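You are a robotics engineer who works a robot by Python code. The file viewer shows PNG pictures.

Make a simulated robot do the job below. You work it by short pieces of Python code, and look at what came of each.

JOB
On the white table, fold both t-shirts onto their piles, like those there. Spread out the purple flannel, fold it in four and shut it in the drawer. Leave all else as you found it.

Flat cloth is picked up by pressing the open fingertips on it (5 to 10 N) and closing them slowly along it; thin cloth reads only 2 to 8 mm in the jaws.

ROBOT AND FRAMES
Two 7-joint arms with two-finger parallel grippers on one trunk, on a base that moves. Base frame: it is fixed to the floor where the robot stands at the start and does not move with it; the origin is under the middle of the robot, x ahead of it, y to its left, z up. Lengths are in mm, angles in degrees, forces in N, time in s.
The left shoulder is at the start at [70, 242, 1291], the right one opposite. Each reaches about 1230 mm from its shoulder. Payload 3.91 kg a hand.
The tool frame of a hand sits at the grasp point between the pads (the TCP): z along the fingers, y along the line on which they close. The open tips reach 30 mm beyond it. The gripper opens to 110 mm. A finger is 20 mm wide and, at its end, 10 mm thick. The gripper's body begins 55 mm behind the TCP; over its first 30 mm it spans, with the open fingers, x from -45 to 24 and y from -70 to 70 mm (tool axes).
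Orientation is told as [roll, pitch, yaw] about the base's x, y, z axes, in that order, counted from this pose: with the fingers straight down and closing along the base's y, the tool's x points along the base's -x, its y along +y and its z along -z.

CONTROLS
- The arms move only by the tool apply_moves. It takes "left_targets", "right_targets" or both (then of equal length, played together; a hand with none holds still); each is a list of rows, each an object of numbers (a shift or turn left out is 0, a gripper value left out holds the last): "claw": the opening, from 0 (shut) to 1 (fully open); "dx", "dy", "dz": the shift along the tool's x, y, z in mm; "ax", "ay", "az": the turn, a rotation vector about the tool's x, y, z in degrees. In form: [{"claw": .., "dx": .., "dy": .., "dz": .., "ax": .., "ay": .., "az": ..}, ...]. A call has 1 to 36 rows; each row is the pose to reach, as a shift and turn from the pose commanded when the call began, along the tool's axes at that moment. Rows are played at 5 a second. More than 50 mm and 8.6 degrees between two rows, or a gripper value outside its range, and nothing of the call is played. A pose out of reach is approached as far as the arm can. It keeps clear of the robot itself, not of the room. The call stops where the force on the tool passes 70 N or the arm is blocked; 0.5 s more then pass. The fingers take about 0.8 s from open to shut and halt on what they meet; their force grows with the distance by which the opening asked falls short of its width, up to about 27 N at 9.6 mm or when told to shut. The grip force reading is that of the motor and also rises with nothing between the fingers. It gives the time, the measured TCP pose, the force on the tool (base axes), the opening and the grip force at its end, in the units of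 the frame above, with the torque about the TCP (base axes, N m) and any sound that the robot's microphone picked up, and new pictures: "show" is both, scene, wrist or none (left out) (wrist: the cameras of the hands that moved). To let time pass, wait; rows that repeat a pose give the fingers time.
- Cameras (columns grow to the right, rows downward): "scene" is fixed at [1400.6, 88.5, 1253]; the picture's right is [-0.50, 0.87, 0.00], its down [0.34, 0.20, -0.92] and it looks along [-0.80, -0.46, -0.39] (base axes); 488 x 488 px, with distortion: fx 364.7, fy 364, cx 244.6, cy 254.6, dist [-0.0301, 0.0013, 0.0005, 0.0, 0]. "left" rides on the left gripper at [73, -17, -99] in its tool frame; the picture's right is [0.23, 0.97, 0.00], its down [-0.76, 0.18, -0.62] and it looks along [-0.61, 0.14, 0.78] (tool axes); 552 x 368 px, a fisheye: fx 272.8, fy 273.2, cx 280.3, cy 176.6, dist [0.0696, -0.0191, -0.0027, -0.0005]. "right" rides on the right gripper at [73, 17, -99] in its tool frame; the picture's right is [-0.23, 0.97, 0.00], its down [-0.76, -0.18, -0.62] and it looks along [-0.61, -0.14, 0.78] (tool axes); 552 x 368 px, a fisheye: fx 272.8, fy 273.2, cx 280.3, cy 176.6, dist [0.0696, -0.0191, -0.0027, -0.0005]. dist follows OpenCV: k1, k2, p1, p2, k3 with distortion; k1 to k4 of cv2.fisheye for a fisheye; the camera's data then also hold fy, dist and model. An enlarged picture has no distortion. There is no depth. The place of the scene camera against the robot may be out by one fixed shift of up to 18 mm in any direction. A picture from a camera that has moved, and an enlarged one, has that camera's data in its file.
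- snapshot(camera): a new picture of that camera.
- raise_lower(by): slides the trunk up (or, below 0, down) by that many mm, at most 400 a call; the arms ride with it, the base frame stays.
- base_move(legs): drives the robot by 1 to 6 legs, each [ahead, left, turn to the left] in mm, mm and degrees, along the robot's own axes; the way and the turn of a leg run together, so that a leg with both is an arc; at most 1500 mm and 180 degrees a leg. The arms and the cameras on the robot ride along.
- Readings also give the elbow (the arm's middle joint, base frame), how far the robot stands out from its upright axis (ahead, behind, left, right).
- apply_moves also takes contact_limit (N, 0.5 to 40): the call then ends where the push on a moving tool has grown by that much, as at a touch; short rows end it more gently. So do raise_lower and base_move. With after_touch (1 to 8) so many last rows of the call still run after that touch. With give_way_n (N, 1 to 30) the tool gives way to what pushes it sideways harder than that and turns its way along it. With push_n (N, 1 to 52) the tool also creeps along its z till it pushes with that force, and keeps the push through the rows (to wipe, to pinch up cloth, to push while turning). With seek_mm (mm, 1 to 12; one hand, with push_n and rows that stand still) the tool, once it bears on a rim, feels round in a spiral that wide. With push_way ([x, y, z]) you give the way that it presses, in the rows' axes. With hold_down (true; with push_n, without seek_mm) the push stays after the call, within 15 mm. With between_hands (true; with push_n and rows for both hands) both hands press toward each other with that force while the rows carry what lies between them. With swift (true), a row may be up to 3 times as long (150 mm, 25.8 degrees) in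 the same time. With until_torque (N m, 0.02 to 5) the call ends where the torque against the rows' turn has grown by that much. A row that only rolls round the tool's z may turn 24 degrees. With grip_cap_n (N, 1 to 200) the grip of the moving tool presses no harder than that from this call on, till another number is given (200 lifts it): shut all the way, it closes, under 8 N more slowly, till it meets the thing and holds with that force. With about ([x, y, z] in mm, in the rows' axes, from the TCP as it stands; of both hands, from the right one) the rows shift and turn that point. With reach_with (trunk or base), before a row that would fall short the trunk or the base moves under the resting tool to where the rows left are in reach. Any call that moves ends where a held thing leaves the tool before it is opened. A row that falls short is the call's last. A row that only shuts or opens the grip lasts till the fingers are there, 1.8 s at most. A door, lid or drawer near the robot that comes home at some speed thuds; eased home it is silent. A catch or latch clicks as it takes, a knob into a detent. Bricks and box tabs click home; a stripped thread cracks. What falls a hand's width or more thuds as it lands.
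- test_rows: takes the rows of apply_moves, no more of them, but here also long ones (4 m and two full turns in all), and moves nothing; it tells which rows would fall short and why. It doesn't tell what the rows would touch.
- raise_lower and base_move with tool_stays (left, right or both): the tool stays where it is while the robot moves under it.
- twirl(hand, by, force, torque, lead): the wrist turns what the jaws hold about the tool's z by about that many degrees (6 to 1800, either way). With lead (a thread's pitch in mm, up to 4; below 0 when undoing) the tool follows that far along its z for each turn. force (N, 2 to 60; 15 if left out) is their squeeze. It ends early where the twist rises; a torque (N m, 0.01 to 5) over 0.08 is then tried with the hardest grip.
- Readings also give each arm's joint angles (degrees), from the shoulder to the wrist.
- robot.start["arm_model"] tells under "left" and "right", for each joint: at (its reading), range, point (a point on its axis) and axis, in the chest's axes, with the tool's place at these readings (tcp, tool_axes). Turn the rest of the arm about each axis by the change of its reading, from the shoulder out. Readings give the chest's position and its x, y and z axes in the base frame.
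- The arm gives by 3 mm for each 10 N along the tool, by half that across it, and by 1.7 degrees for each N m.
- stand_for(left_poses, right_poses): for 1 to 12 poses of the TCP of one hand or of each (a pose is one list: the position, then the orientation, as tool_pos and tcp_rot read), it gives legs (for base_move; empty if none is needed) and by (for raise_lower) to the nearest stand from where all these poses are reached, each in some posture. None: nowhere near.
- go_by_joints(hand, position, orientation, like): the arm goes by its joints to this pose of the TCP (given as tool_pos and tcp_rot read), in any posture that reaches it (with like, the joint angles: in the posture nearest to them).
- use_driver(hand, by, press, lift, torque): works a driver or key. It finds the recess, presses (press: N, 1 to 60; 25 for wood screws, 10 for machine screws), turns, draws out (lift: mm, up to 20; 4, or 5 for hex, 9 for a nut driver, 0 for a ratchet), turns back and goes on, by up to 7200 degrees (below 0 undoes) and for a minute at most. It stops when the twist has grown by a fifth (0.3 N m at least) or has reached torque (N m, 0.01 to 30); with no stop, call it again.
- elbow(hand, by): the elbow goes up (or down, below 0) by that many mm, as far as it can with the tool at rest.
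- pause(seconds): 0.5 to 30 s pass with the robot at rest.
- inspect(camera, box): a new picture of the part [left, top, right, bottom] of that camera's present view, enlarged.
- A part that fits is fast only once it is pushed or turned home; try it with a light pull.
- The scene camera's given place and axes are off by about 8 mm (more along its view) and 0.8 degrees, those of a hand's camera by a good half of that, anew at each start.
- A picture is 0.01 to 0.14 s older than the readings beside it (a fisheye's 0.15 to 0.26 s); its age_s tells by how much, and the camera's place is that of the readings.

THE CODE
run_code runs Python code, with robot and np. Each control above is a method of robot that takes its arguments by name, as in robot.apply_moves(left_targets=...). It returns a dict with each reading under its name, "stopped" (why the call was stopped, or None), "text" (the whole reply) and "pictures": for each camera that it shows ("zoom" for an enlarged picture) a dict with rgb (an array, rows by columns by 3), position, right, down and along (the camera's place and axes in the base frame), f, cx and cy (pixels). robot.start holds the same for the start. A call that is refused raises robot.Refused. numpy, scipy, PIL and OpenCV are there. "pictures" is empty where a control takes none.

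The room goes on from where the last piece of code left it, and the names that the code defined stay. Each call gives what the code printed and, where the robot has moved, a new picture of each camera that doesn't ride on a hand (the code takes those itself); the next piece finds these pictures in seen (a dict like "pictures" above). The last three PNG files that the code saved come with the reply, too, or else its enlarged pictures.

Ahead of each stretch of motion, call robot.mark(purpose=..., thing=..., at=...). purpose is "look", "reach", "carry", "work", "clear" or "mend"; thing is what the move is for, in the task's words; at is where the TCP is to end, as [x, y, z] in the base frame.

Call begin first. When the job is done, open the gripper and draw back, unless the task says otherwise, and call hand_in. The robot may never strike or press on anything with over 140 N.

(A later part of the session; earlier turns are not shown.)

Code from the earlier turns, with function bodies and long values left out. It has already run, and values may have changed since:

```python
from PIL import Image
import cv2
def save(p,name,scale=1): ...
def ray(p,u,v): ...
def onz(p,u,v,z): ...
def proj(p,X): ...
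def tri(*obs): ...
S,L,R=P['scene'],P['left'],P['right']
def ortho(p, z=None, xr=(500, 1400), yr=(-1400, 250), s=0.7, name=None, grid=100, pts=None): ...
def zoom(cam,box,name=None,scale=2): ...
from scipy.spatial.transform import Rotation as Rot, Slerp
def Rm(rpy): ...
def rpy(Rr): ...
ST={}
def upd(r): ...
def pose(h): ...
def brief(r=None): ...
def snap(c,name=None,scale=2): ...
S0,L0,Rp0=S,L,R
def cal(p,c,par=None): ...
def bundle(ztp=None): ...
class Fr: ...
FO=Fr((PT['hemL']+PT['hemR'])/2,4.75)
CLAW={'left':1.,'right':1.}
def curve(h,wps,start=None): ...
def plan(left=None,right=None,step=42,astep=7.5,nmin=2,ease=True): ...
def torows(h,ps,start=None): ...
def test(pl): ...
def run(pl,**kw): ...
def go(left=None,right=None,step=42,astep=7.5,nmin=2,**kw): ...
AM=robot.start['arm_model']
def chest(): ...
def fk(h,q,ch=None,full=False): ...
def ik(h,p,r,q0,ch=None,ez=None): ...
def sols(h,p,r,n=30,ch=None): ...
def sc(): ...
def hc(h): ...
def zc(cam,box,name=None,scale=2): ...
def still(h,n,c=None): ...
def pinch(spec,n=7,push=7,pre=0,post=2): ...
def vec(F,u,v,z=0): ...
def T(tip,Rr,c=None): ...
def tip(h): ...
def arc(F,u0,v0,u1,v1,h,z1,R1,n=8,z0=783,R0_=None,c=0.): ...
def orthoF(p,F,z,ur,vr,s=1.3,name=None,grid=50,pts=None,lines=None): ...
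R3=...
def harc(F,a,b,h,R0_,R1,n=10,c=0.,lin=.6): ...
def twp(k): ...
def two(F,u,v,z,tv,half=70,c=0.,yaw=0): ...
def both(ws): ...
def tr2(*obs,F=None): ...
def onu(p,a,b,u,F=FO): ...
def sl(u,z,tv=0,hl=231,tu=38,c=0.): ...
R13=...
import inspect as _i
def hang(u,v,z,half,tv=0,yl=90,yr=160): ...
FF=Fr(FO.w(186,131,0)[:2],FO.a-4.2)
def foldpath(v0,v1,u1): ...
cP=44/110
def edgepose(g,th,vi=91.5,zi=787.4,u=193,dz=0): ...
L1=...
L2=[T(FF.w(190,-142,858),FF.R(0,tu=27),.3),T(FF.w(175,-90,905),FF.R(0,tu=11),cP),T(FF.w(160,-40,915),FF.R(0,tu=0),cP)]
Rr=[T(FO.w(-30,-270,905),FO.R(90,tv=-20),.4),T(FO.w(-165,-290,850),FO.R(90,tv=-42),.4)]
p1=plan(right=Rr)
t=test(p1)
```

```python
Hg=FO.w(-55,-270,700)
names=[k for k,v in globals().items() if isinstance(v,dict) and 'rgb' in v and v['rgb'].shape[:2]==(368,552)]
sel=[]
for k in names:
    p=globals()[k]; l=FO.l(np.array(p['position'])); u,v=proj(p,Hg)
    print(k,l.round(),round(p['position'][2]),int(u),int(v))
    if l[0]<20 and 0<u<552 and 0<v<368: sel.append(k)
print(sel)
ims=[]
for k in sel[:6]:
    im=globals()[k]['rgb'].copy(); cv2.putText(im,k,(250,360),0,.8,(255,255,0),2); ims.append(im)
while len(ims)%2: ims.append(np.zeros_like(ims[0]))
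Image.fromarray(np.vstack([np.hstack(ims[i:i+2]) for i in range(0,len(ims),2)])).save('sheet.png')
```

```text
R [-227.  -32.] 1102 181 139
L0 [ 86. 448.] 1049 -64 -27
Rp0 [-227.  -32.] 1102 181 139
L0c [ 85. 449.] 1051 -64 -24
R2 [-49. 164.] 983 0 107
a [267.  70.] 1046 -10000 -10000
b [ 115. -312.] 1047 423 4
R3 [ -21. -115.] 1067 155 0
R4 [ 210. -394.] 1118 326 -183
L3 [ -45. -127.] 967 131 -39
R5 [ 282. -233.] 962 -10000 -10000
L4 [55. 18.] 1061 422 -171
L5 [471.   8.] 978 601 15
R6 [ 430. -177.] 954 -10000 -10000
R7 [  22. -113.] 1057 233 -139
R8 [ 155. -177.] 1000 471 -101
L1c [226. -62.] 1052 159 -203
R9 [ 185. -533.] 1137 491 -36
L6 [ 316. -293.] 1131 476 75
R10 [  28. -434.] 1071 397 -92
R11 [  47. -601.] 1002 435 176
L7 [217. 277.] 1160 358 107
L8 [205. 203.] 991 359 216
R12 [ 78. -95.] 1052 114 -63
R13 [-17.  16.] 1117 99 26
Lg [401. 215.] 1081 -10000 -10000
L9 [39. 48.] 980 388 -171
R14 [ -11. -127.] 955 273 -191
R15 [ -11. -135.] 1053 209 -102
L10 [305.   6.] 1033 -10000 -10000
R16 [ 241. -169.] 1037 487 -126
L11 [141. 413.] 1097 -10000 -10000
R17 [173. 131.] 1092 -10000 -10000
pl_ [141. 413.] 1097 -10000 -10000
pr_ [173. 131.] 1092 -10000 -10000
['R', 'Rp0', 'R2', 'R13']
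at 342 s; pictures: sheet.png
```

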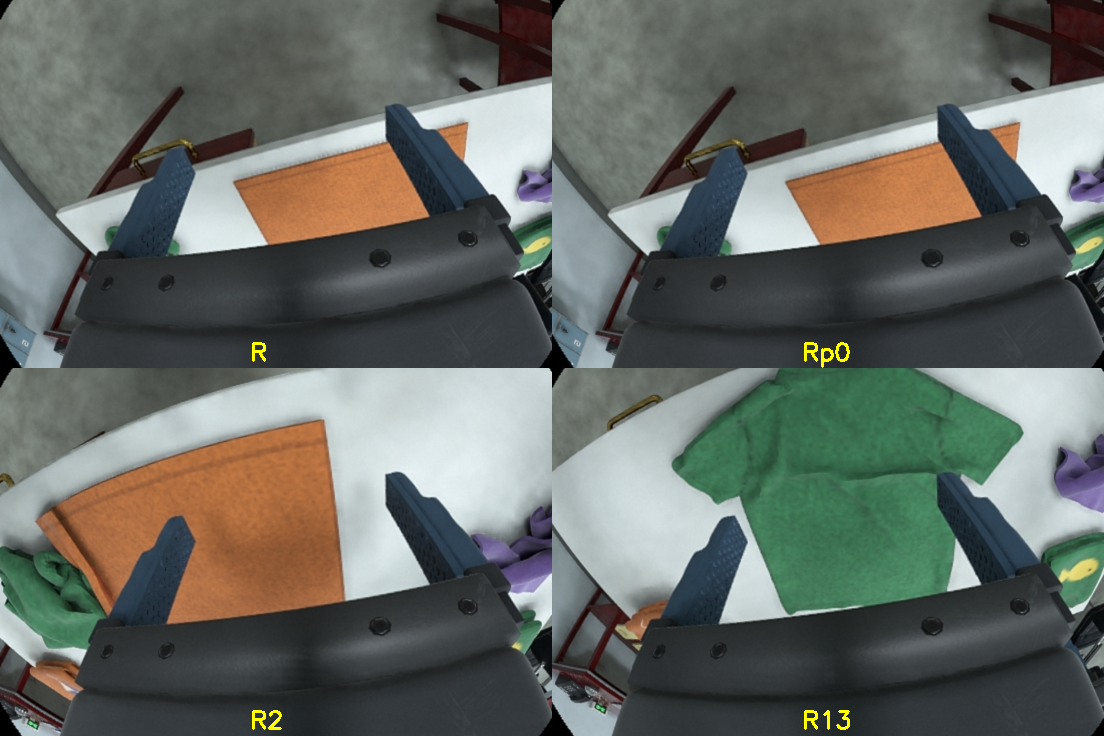

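```python
def crop(p,box,name,s=6):
    im=Image.fromarray(p['rgb']).crop(box); im.resize((im.width*s,im.height*s),Image.BICUBIC).save(name)
crop(Rp0,(80,90,270,210),'c1.png'); crop(R13,(30,0,160,90),'c2.png',8)
ims=[]
for k in ['R3','L3','R10','R11','R14','R15']:
    im=globals()[k]['rgb'].copy(); cv2.putText(im,k,(250,360),0,.8,(255,255,0),2); ims.append(im)
Image.fromarray(np.vstack([np.hstack(ims[i:i+2]) for i in range(0,len(ims),2)])).save('sheet.png')
print(Rp0.keys(), R13.keys())
```

```text
dict_keys(['position', 'right', 'down', 'along', 'f', 'cx', 'cy', 'fy', 'dist', 'model', 'age_s', 'rgb']) dict_keys(['position', 'right', 'down', 'along', 'f', 'cx', 'cy', 'fy', 'dist', 'model', 'age_s', 'rgb'])
at 342 s; pictures: c1.png, c2.png, sheet.png
```

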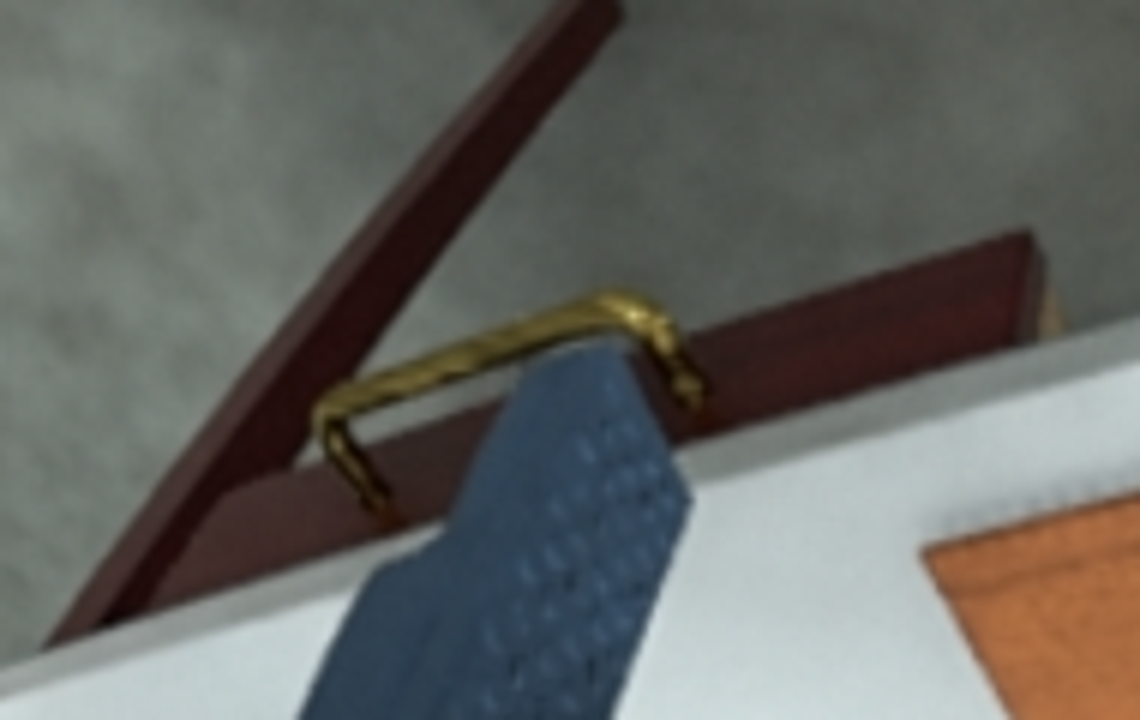

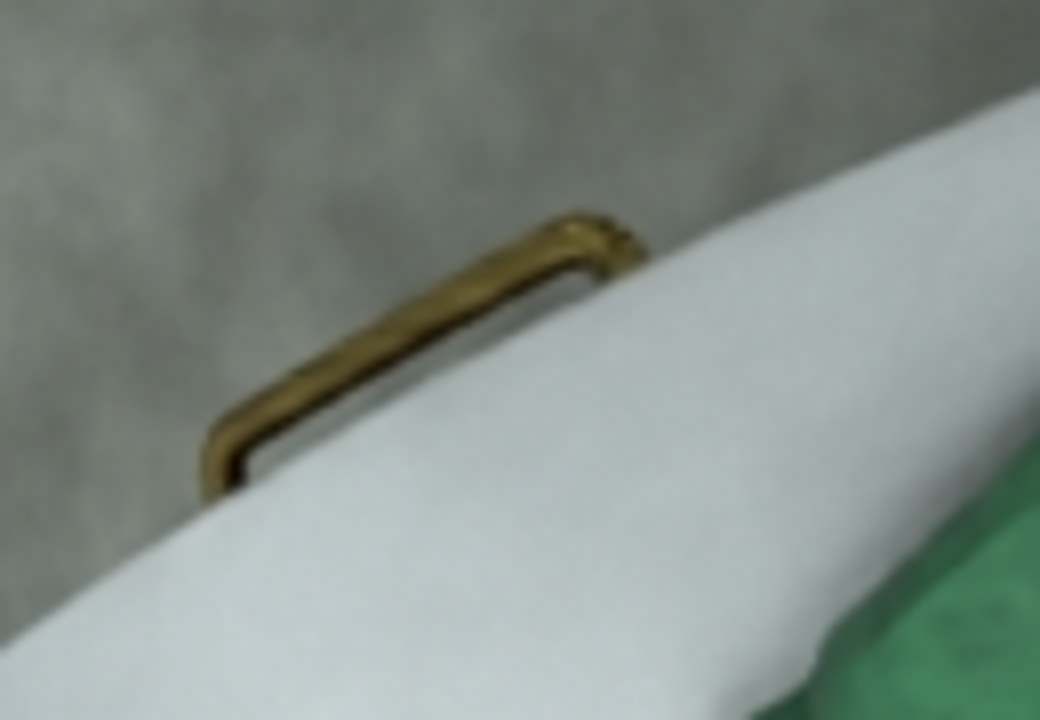

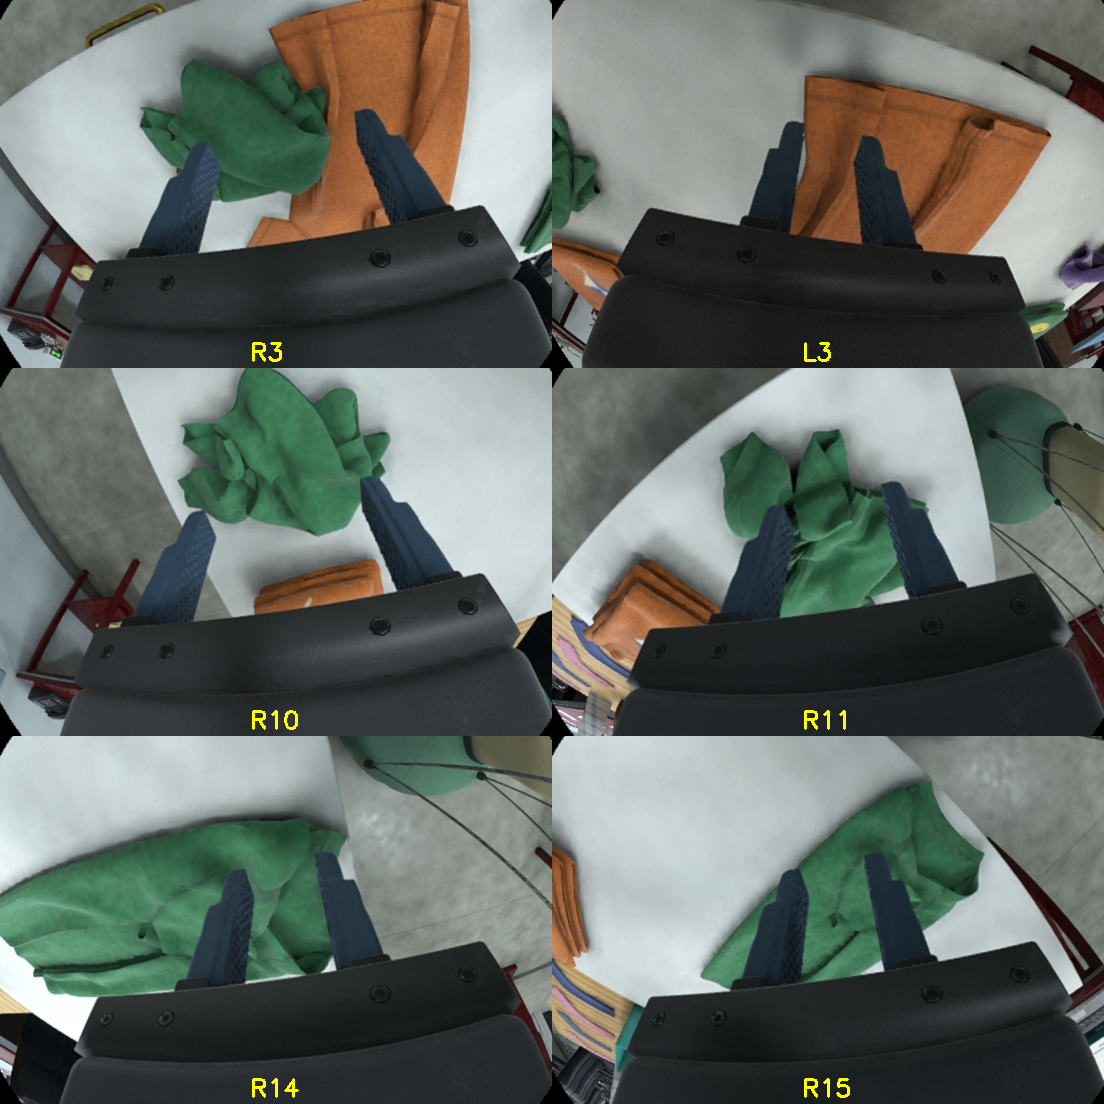

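```python
P0=Rp0 if not np.allclose(Rp0['position'],R['position']) else cal(Rp0,'right')
print(Rp0['position'],R['position'])
def t3(*o):
    X,e=tri(*o); print(FO.l(X).round(),round(X[2]),e); return X
for P0 in (Rp0,):
    Hl=t3((P0,80+622/6-.5,90+305/6-.5),(R13,30+585/8-.5,228/8-.5),(R3,157,7))
    Hr=t3((P0,80+325/6-.5,90+410/6-.5),(R13,30+220/8-.5,440/8-.5),(R3,89,37))
def onu(p,x,y,u):
    o,d=ray(p,x,y); lo=FO.l(o); ld=FO.l(o+d)-lo; s=(u-lo[0])/ld[0]; X=o+d*s; return np.r_[FO.l(X),X[2]].round()
for u in (-25,-15,-5):
    print(u,'post L',onu(Rp0,80+692/6,90+400/6,u),'post R',onu(Rp0,80+383/6,90+512/6,u),'front low left',onu(Rp0,80+1028/6,90+232/6,u),'low right',onu(Rp0,80+220/6,90+492/6,u),'top left seen',onu(Rp0,80+1020/6,90+345/6,u))
```

```text
[ 395.7 -545.6 1102.5] [ 395.7 -545.6 1102.5]
[ -48. -276.] 687 [0.2, 3.4, 3.2]
[ -50. -396.] 688 [0.6, 2.6, 2.1]
-25 post L [ -25. -253.  719.] post R [ -25. -367.  726.] front low left [ -25. -151.  679.] low right [ -25. -476.  672.] top left seen [ -25. -147.  743.]
-15 post L [ -15. -264.  700.] post R [ -15. -384.  708.] front low left [ -15. -157.  658.] low right [ -15. -498.  650.] top left seen [ -15. -153.  725.]
-5 post L [  -5. -275.  681.] post R [  -5. -400.  689.] front low left [  -5. -163.  637.] low right [  -5. -520.  629.] top left seen [  -5. -158.  707.]
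at 342 s; pictures: none, as the robot has not moved
```

```python
s_=sc()
print('rear table leg',onz(s_,862/2,632/2,0).round(), onz(s_,852/2,600/2,0).round(),'top corner',onz(s_,927/2,430/2,750).round(),onz(s_,500/2,385/2,750).round())
def chs(u,v,hd,z=1285):
    p=FO.w(u,v,z); return p,Rot.from_euler('z',FO.a+hd,degrees=True).as_matrix()
def seq(h,ws,ch,ez=None):
    q=np.array(ST[h+'_joint angles'],float)
    for w in ws:
        q,e=ik(h,w[0],w[1],q,ch,ez); pts=fk(h,q,ch,True)[2]
        print('  ',h[0],q.round(),round(e,1),'elbow',np.r_[FO.l(pts[3]),pts[3][2]].round(),'wrist',np.r_[FO.l(pts[5]),pts[5][2]].round())
Rh=FO.R(90,tv=-65)
for st in [(-600,-20,-20),(-560,20,-15)]:
    print(st); ch=chs(*st)
    seq('right',[T(FO.w(-200,-560,880),FO.R(80,tv=-20)),T(FO.w(-150,-360,750),Rh),T(FO.w(-36,-336,682),Rh),T(FO.w(-286,-336,682),Rh)],ch)
    seq('left',[T(FF.w(190,-20,790),FF.R(0,tu=-20)),T(FO.w(100,-200,950),FO.R(0,tu=-20)),T(FO.w(-135,-420,800),FO.R(0,tu=-20)),T(FO.w(-135,-300,665),FO.R(0,tu=-20))],ch)
```

```text
rear table leg [-872.  151.    0.] [-1075.   105.     0.] top corner [-546.  180.  750.] [-448. -915.  750.]
(-600, -20, -20)
   r [  96.   78. -125.  132.   57.  -53.  -36.] 0.0 elbow [-664. -809. 1282.] wrist [-275. -560. 1087.]
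   r [  58.   55. -119.  128.  -38.  -63.   19.] 0.0 elbow [-509. -763. 1094.] wrist [-349. -360.  843.]
   r [  57.   43. -116.  112.  -33.  -59.   22.] 0.0 elbow [-419. -713. 1049.] wrist [-235. -336.  775.]
   r [  46.   56. -125.  127.  -54.  -71.   23.] 0.0 elbow [-561. -751. 1045.] wrist [-485. -336.  775.]
   l [  67.   52.  -85.   73.  -82.   62. -150.] 0.0 elbow [  -5.  456. 1146.] wrist [380. 172. 997.]
   l [  73.   43.  -84.  111. -102.   70.  -93.] 0.0 elbow [  41.  372. 1168.] wrist [ 100. -125. 1157.]
   l [  61.   16.  -91.  107. -127.   71.  -67.] 0.0 elbow [  19.  131. 1027.] wrist [-135. -345. 1007.]
   l [  53.   27.  -97.  109. -136.   61.  -70.] 0.0 elbow [-10. 248. 980.] wrist [-135. -225.  872.]
(-560, 20, -15)
   r [ 101.   94. -128.  134.   58.  -54.  -46.] 0.0 elbow [-704. -751. 1262.] wrist [-275. -560. 1087.]
   r [  60.   65. -127.  130.  -45.  -64.   25.] 0.0 elbow [-478. -744. 1137.] wrist [-349. -360.  843.]
   r [  59.   52. -122.  116.  -39.  -62.   28.] 0.0 elbow [-378. -700. 1087.] wrist [-235. -336.  775.]
   r [  47.   63. -132.  128.  -61.  -75.   31.] 0.0 elbow [-506. -730. 1084.] wrist [-485. -336.  775.]
   l [  68.   46.  -86.   76.  -85.   62. -144.] 0.0 elbow [  22.  493. 1136.] wrist [380. 172. 997.]
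   l [  74.   33.  -85.  110. -104.   71.  -89.] 0.0 elbow [  76.  375. 1158.] wrist [ 100. -125. 1157.]
   l [  62.    5.  -94.  102. -127.   72.  -66.] 0.0 elbow [  29.  128. 1026.] wrist [-135. -345. 1007.]
   l [  54.   17. -101.  106. -137.   63.  -67.] 0.0 elbow [  9. 244. 971.] wrist [-135. -225.  872.]
at 342 s; pictures: none, as the robot has not moved
```

```python
bx,by,bh=ST['robot x, y, heading']
tg=FO.w(-590,0,0)[:2]; th=np.radians(FO.a-20-bh)
d=Rot.from_euler('z',-bh,degrees=True).as_matrix()[:2,:2]@(tg-[bx,by])
V=np.array([[np.sin(th),-(1-np.cos(th))],[1-np.cos(th),np.sin(th)]])/th
al=np.linalg.solve(V,d); print(tg,d,al,np.degrees(th))
robot.mark(purpose='reach',thing='drawer (stand for its handle)',at=FO.w(-205,-610,950).round().tolist())
r=upd(robot.base_move(legs=[[float(al[0]),float(al[1]),float(np.degrees(th))]],tool_stays='left')); brief()
print(FO.l(np.r_[ST['robot x, y, heading'][:2],0]),FO.l(tip('left')),FO.l(tip('right')))
a=hc('left'); b=hc('right'); save(a,'l.png',2); save(b,'r.png',2)
```

```text
[  31.42635353 -543.70684243] [-150.38932017 -238.60778799] [-110.22523861 -260.97345037] -18.65
t 348.6 stopped None base [30.8, -543.9, -14.9] chest z 1285.4
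  left [951.6, -385.9, 944.5] [-0.2, -0.1, 0.5] F [0.0, 0.5, 1.1] gap 43.8 grip 0.0 
     q [81.4, 52.6, -93.3, 87.6, -94.9, 79.3, -128.7] elbow [608.0, -27.0, 1229.0]
  right [463.8, -1141.0, 949.9] [-0.2, 0.2, 76.4] F [-0.4, 0.5, 0.5] gap 44.4 grip 0.2 
     q [104.5, 78.9, -123.5, 122.7, 81.2, -72.1, -47.1] elbow [27.0, -1337.0, 1299.0]
[-5.90640197e+02 -1.40626956e-01] [340.12546908  80.95861309] [-208.5056885  -631.17820431]
at 349 s; pictures: scene, l.png, r.png
```

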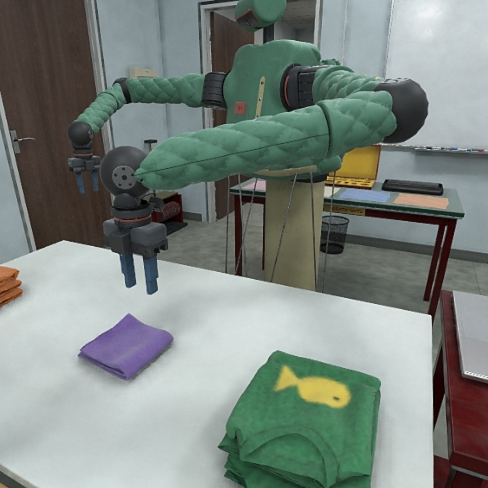

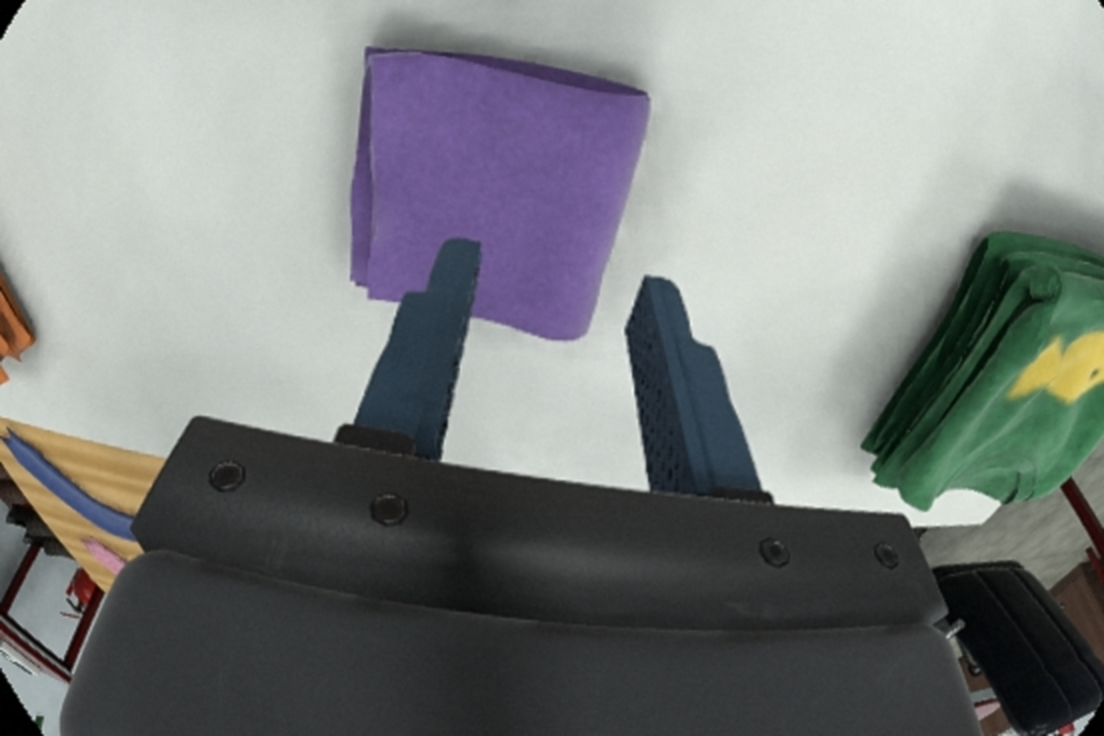

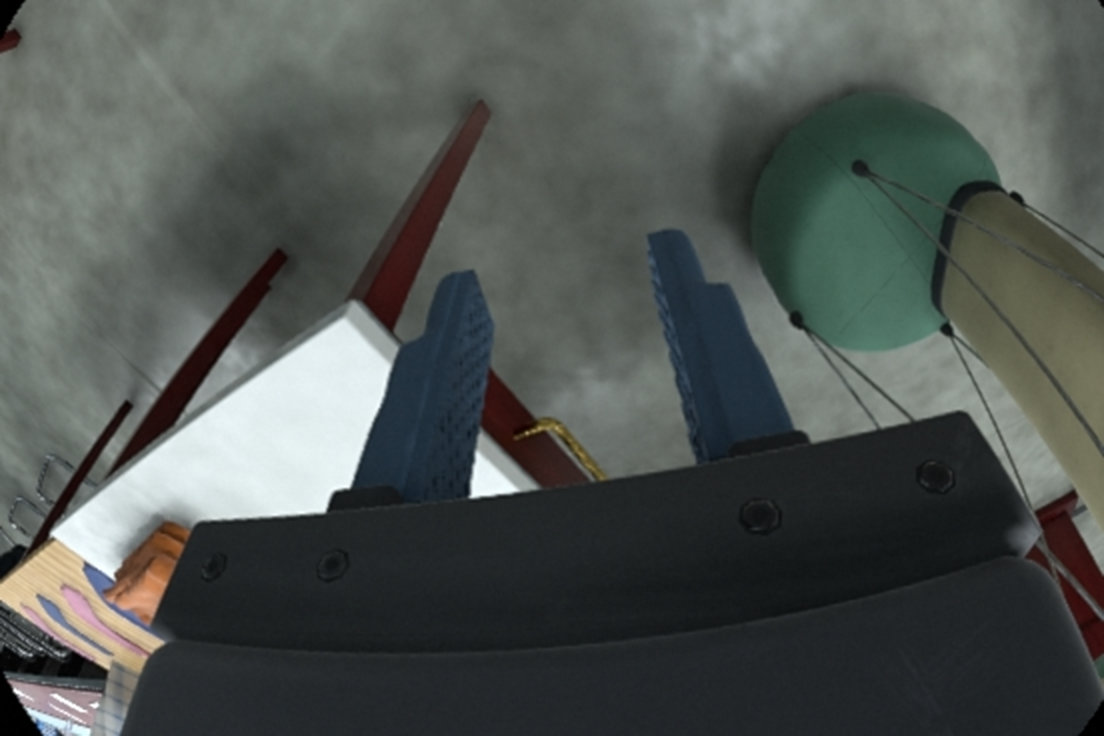

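```python
b0=b; zb0=zc('right',[235,185,315,250],'zb0.png',2)
cH=.42
Rr=[T(FO.w(-185,-490,830),FO.R(82,tv=-28),cH),T(FO.w(-155,-375,755),FO.R(90,tv=-56),cH),T(FO.w(-125,-340,724),Rh,cH)]
p1=plan(right=Rr); t=test(p1)
if 'every row' in t['text']:
    robot.mark(purpose='reach',thing='drawer handle',at=T(FO.w(-36,-336,682),Rh)[0].round().tolist())
    r=run(p1); brief()
    b=hc('right'); save(b,'r.png',2)
```

```text
10 rows: every row is in reach
t 351.7 stopped None base [30.8, -543.9, -14.9] chest z 1285.0
  left [951.7, -384.9, 944.2] [-0.2, -0.1, 0.5] F [-0.1, 0.5, 0.9] gap 43.8 grip 0.1 
     q [81.4, 52.6, -93.3, 87.7, -94.9, 79.4, -128.7] elbow [608.0, -27.0, 1229.0]
  right [495.8, -847.5, 736.1] [-64.7, -0.1, 94.8] F [0.5, -1.6, 0.1] gap 44.4 grip 0.0 
     q [55.7, 53.9, -117.7, 124.4, -38.8, -62.3, 19.3] elbow [191.0, -1270.0, 1075.0]
at 352 s; pictures: scene, zb0.png, r.png
```

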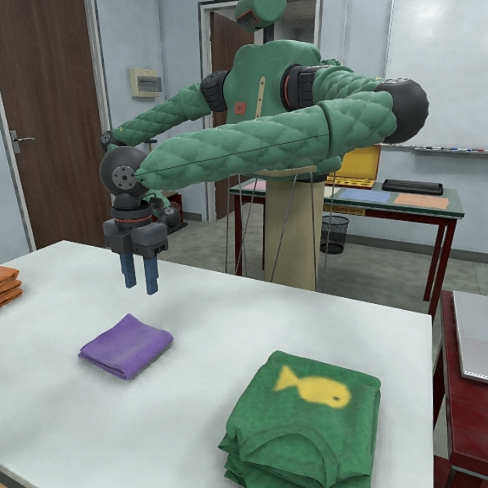

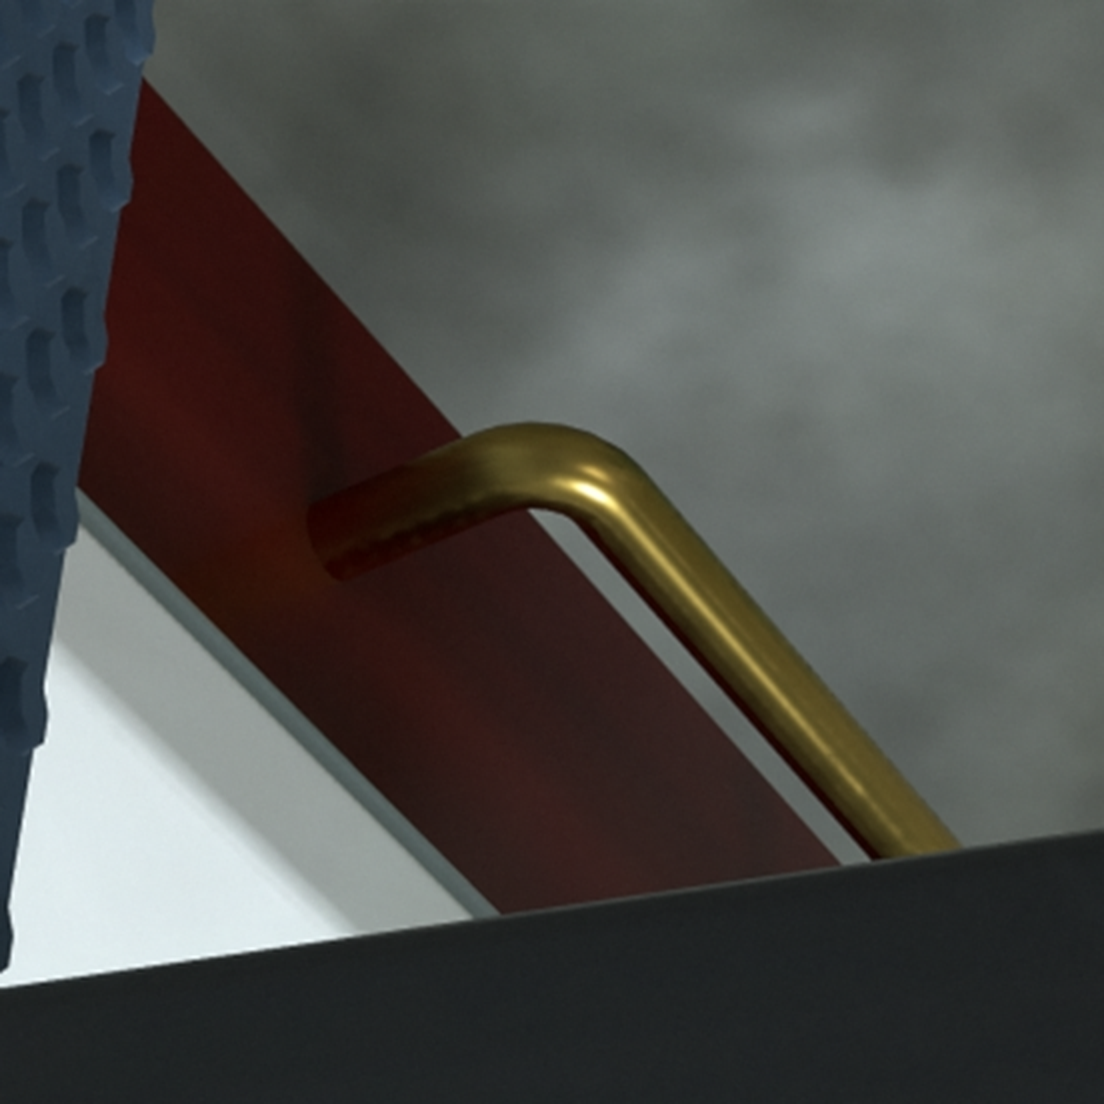

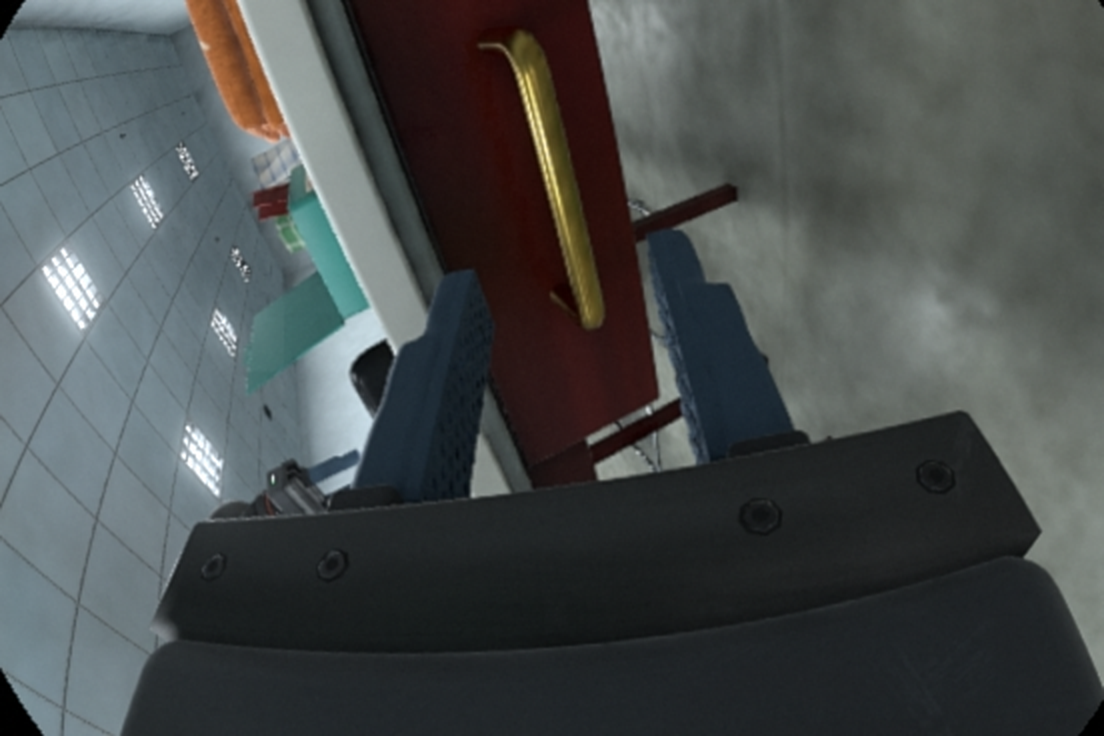

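```python
def plane(p,q1,q2):
    o,d1=ray(p,q1[0]/2-.25,q1[1]/2-.25); _,d2=ray(p,q2[0]/2-.25,q2[1]/2-.25); n=np.cross(d1,d2); return o,n/np.linalg.norm(n)
def hit(pn,p,q):
    o,d=ray(p,q[0]/2-.25,q[1]/2-.25); s=(pn[0]-o)@pn[1]/(d@pn[1]); X=o+d*s; return X
def L3_(X): return np.r_[FO.l(X),X[2]].round(1)
pb=plane(zb0,(645,535),(918,853))
bar=[hit(pb,b,q) for q in [(526,45),(537,85),(562,180),(589,295),(592,318)]]
for X in bar: print('bar',L3_(X))
pf=plane(zb0,(143,78),(843,865))
fr=[hit(pf,b,q) for q in [(587,2),(622,175),(657,397)]]
for X in fr: print('front low',L3_(X))
pt=plane(zb0,(62,640),(357,935))
for q in [(240,5),(300,165),(385,335)]: print('table edge top',L3_(hit(pt,b,q)))
print('post R base',L3_(tr2((zb0,322,545),(b,490,25))))
for q in [(345,2),(440,265),(528,470)]: print('front top',onu(b,q[0]/2,q[1]/2,-10))
```

```text
bar [ -48.5 -391.   689.7]
bar [ -48.2 -375.3  689.4]
bar [ -47.5 -335.3  688.8]
bar [ -47.4 -278.5  689.3]
bar [ -48.1 -266.5  690.8]
front low [  -8.8 -398.2  641.5]
front low [  -8.7 -311.1  641.9]
front low [  -9.8 -155.7  644.8]
table edge top [ -34.1 -438.9  778.7]
table edge top [ -34.4 -377.1  780.9]
table edge top [ -32.  -295.1  780.1]
world [ 639.4 -891.4  692.9] frame [ -13. -397.] z 692.9 err [4.2, 4.2]
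post R base [ -12.9 -396.8  692.9]
front top [ -10. -427.  742.]
front top [ -10. -304.  744.]
front top [ -10. -151.  743.]
at 352 s; pictures: none, as the robot has not moved
```

```python
a=hc('left')
o1=orthoF(a,FF,795,(90,290),(-170,50),s=4,name='o1.png',grid=20)
cH=36/110
Wh=T(FO.w(-30.5,-329,681),Rh,cH)
Rr=[T(FO.w(-75,-330,702),Rh,cH),Wh]
p1=plan(right=Rr,step=22); t=test(p1)
if 'every row' in t['text']:
    robot.mark(purpose='reach',thing='drawer handle',at=Wh[0].round().tolist())
    r=run(p1); brief()
    b=hc('right'); save(b,'r.png',2)
```

```text
5 rows: every row is in reach
t 353.1 stopped None base [30.8, -543.9, -14.9] chest z 1285.5
  left [951.8, -384.9, 944.1] [-0.2, -0.1, 0.5] F [-0.2, 0.6, 0.8] gap 43.8 grip 0.0 
     q [81.4, 52.6, -93.3, 87.7, -94.9, 79.3, -128.7] elbow [608.0, -27.0, 1229.0]
  right [590.2, -827.4, 694.3] [-65.3, 0.1, 94.8] F [0.0, -1.7, -0.2] gap 36.4 grip 0.1 
     q [56.2, 45.4, -114.5, 112.8, -35.0, -58.5, 21.1] elbow [255.0, -1230.0, 1047.0]
at 353 s; pictures: scene, o1.png, r.png
```

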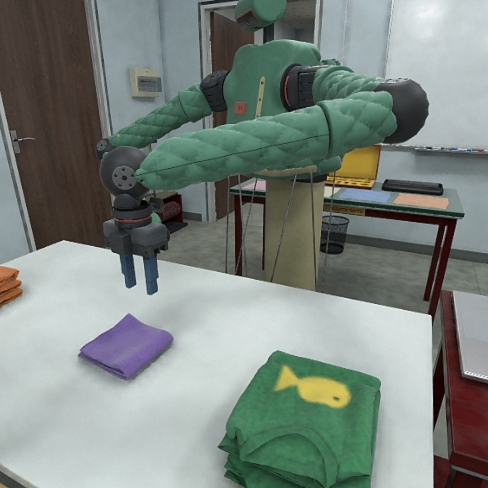

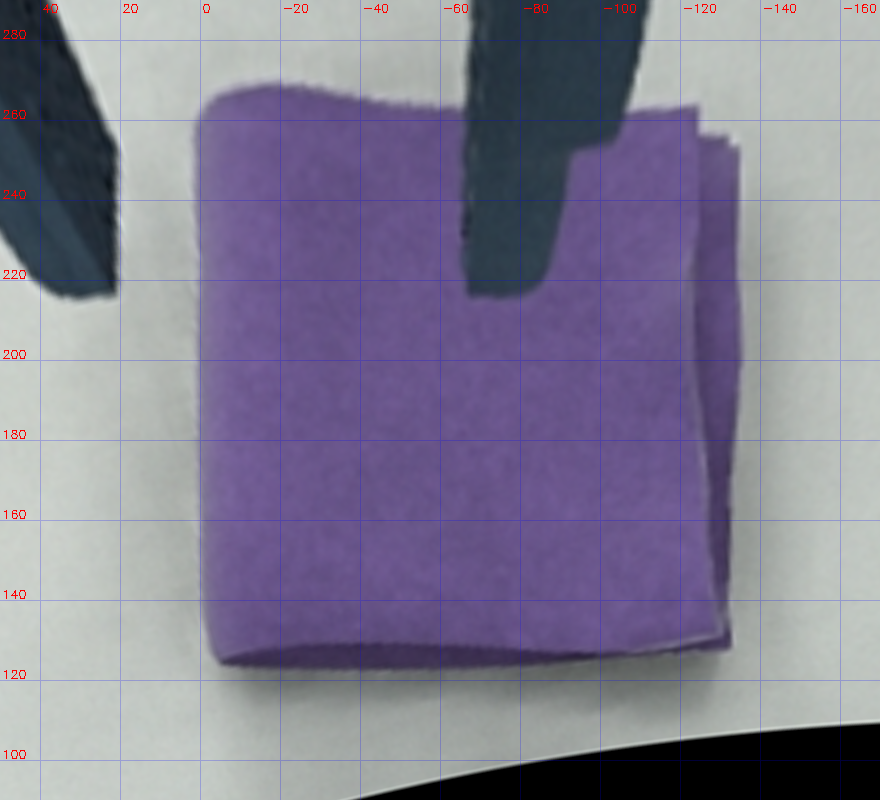

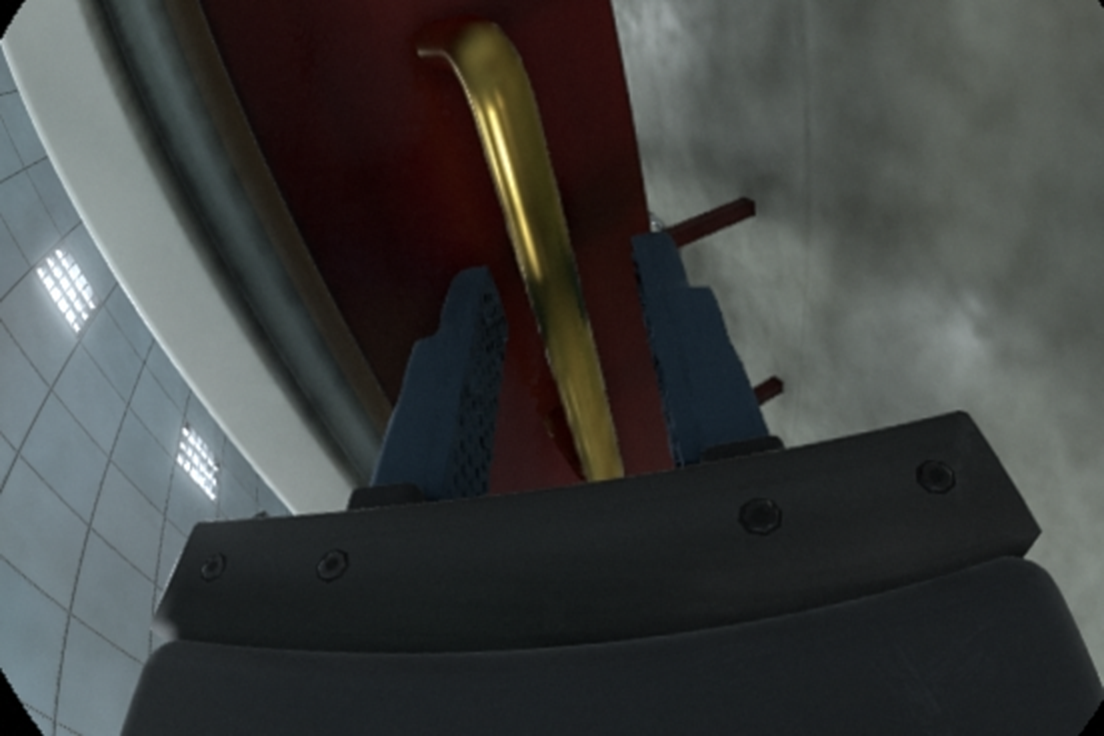

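```python
r=upd(robot.apply_moves(right_targets=[{'claw':0}])); CLAW['right']=0.; brief()
p0,r0=pose('right'); PULL=235
pl2={'right':[(p0+vec(FO,-PULL*i/12,0,0),r0,0.) for i in range(1,13)]}
t=test(pl2)
if 'every row' in t['text'] and 7<ST['right_finger_gap']<16:
    robot.mark(purpose='work',thing='drawer (pull it open)',at=pl2['right'][-1][0].round().tolist())
    r=run(pl2,contact_limit=25,give_way_n=8); brief(); print(r['text'][:400])
    print(L3_(tip('right')))
    b=hc('right'); save(b,'r.png',2); zs=zc('scene',[0,180,200,330],'zs.png',2)
```

```text
t 353.9 stopped None base [30.8, -543.9, -14.8] chest z 1285.5
  left [951.8, -384.5, 944.1] [-0.2, -0.1, 0.5] F [-0.1, 0.6, 0.8] gap 43.8 grip 0.1 
     q [81.4, 52.6, -93.3, 87.7, -94.9, 79.3, -128.7] elbow [608.0, -26.0, 1229.0]
  right [589.6, -826.8, 694.8] [-65.2, 0.2, 94.8] F [-0.3, 0.7, -0.2] gap 11.9 grip 26.9 
     q [56.2, 45.4, -114.5, 112.9, -34.9, -58.6, 21.0] elbow [255.0, -1230.0, 1047.0]
12 rows: every row is in reach
t 363.7 stopped None base [30.8, -543.9, -14.9] chest z 1285.5
  left [951.7, -384.8, 944.3] [-0.2, -0.1, 0.5] F [0.1, 0.5, 1.0] gap 43.8 grip 0.0 
     q [81.4, 52.6, -93.3, 87.5, -94.9, 79.3, -128.8] elbow [608.0, -27.0, 1229.0]
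  right [356.5, -846.4, 694.9] [-65.4, 0.2, 94.8] F [2.4, 1.7, 2.5] gap 11.9 grip 26.9 
     q [40.8, 58.9, -117.5, 126.5, -55.3, -66.7, 21.4] elbow [98.0, -1275.0, 1041.0]
time: 363.7
left_tool_pos: [951.7, -384.8, 944.3]
left_tcp_rot: [-0.2, -0.1, 0.5]
left_ft_force: [0.1, 0.5, 1.0]
left_moment: [-0.06, 0.02, -0.01]
left_finger_gap: 43.8
left_grip_force: 0.0
left_joint angles: [81.4, 52.6, -93.3, 87.5, -94.9, 79.3, -128.8]
left_elbow: [608.0, -27.0, 1229.0]
right_tool_pos: [356.5, -846.4, 694.9]
right_tcp_rot: [-65.4, 0.2, 94.8]
right_ft_force: [2.4, 1.7, 2.5]
righ
[-263.8 -328.6  682.4]
at 364 s; pictures: scene, r.png, zs.png
```

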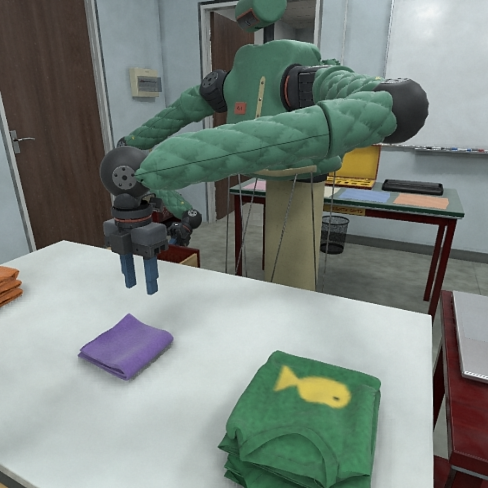

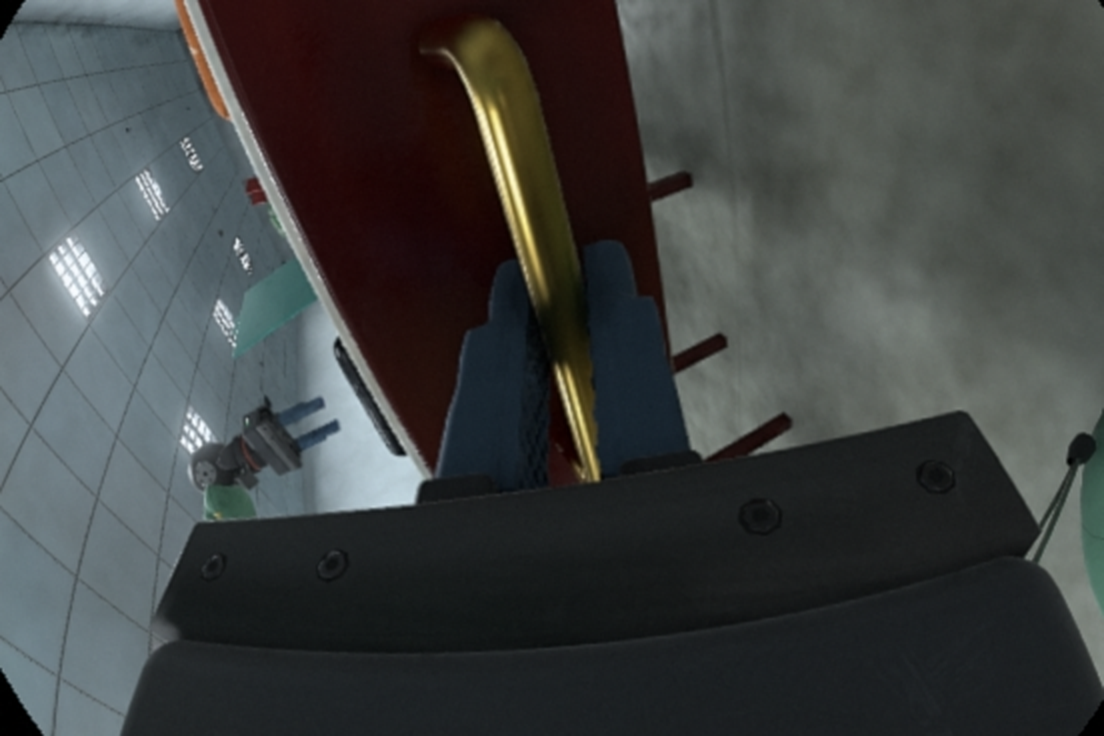

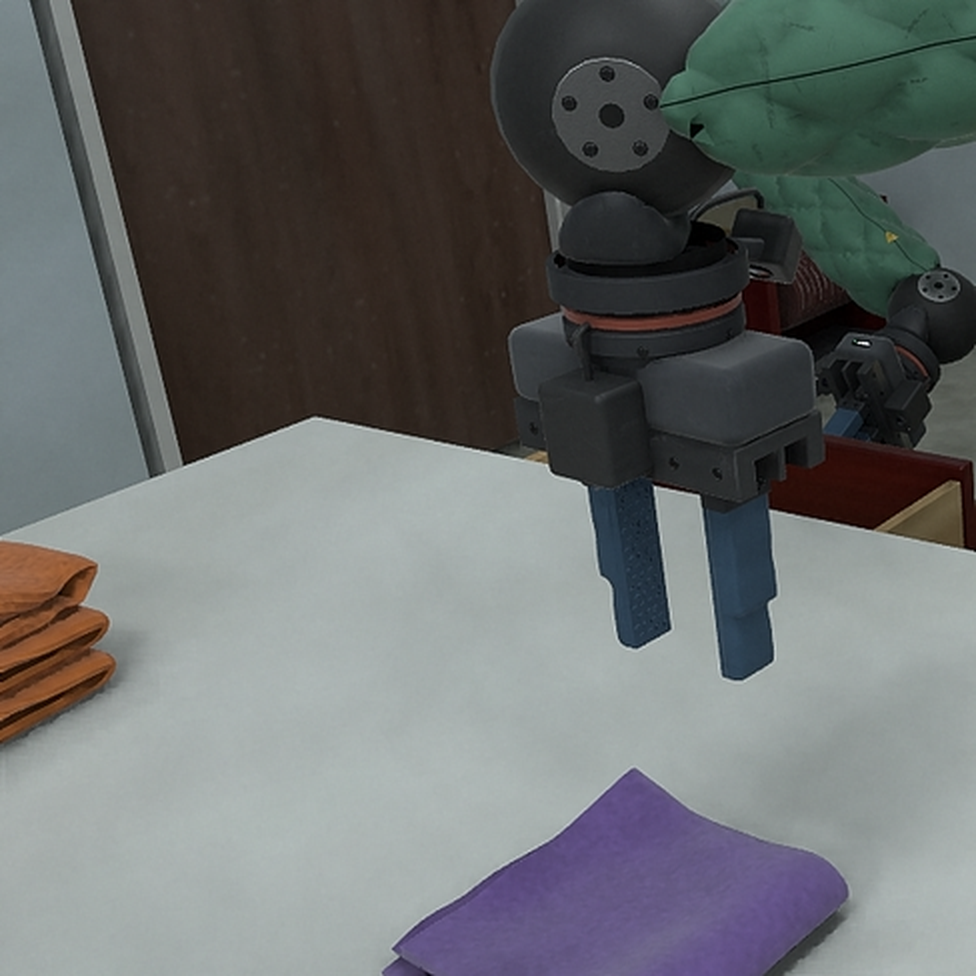

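```python
cP=50/110
L=[T(FF.w(188,-14,835),FF.R(0,tu=-12),cP),edgepose(50,14.5,vi=-44,zi=795,u=191,dz=3)]
p1=plan(left=L,step=30); t1=test(p1)
if 'every row' in t1['text']:
    robot.mark(purpose='reach',thing='purple flannel (folded edge)',at=L[-1][0].round().tolist())
    r=run(p1); 
    r=run({'left':still('left',4,cP)},push_n=6); brief(); print(FF.l(tip('left')),tip('left')[2])
    a=hc('left'); save(a,'l.png',2); zs2=zc('scene',[70,290,190,400],'zs2.png',2)
```

```text
5 rows: every row is in reach
t 366.2 stopped None base [30.8, -543.9, -14.9] chest z 1285.6
  left [985.2, -360.1, 818.0] [-14.6, 0.1, 0.4] F [-0.4, 1.3, 3.1] gap 50.0 grip 0.1 
     q [69.6, 51.4, -88.6, 75.5, -86.7, 63.5, -143.8] elbow [596.0, -31.0, 1158.0]
  right [356.0, -846.5, 694.9] [-65.3, 0.2, 94.9] F [2.4, 2.6, 1.9] gap 11.9 grip 27.5 
     q [40.8, 59.0, -117.6, 126.5, -55.2, -66.6, 21.4] elbow [98.0, -1275.0, 1041.0]
[191.09987843 -20.6000057 ] 788.9687691026902
at 366 s; pictures: scene, l.png, zs2.png
```

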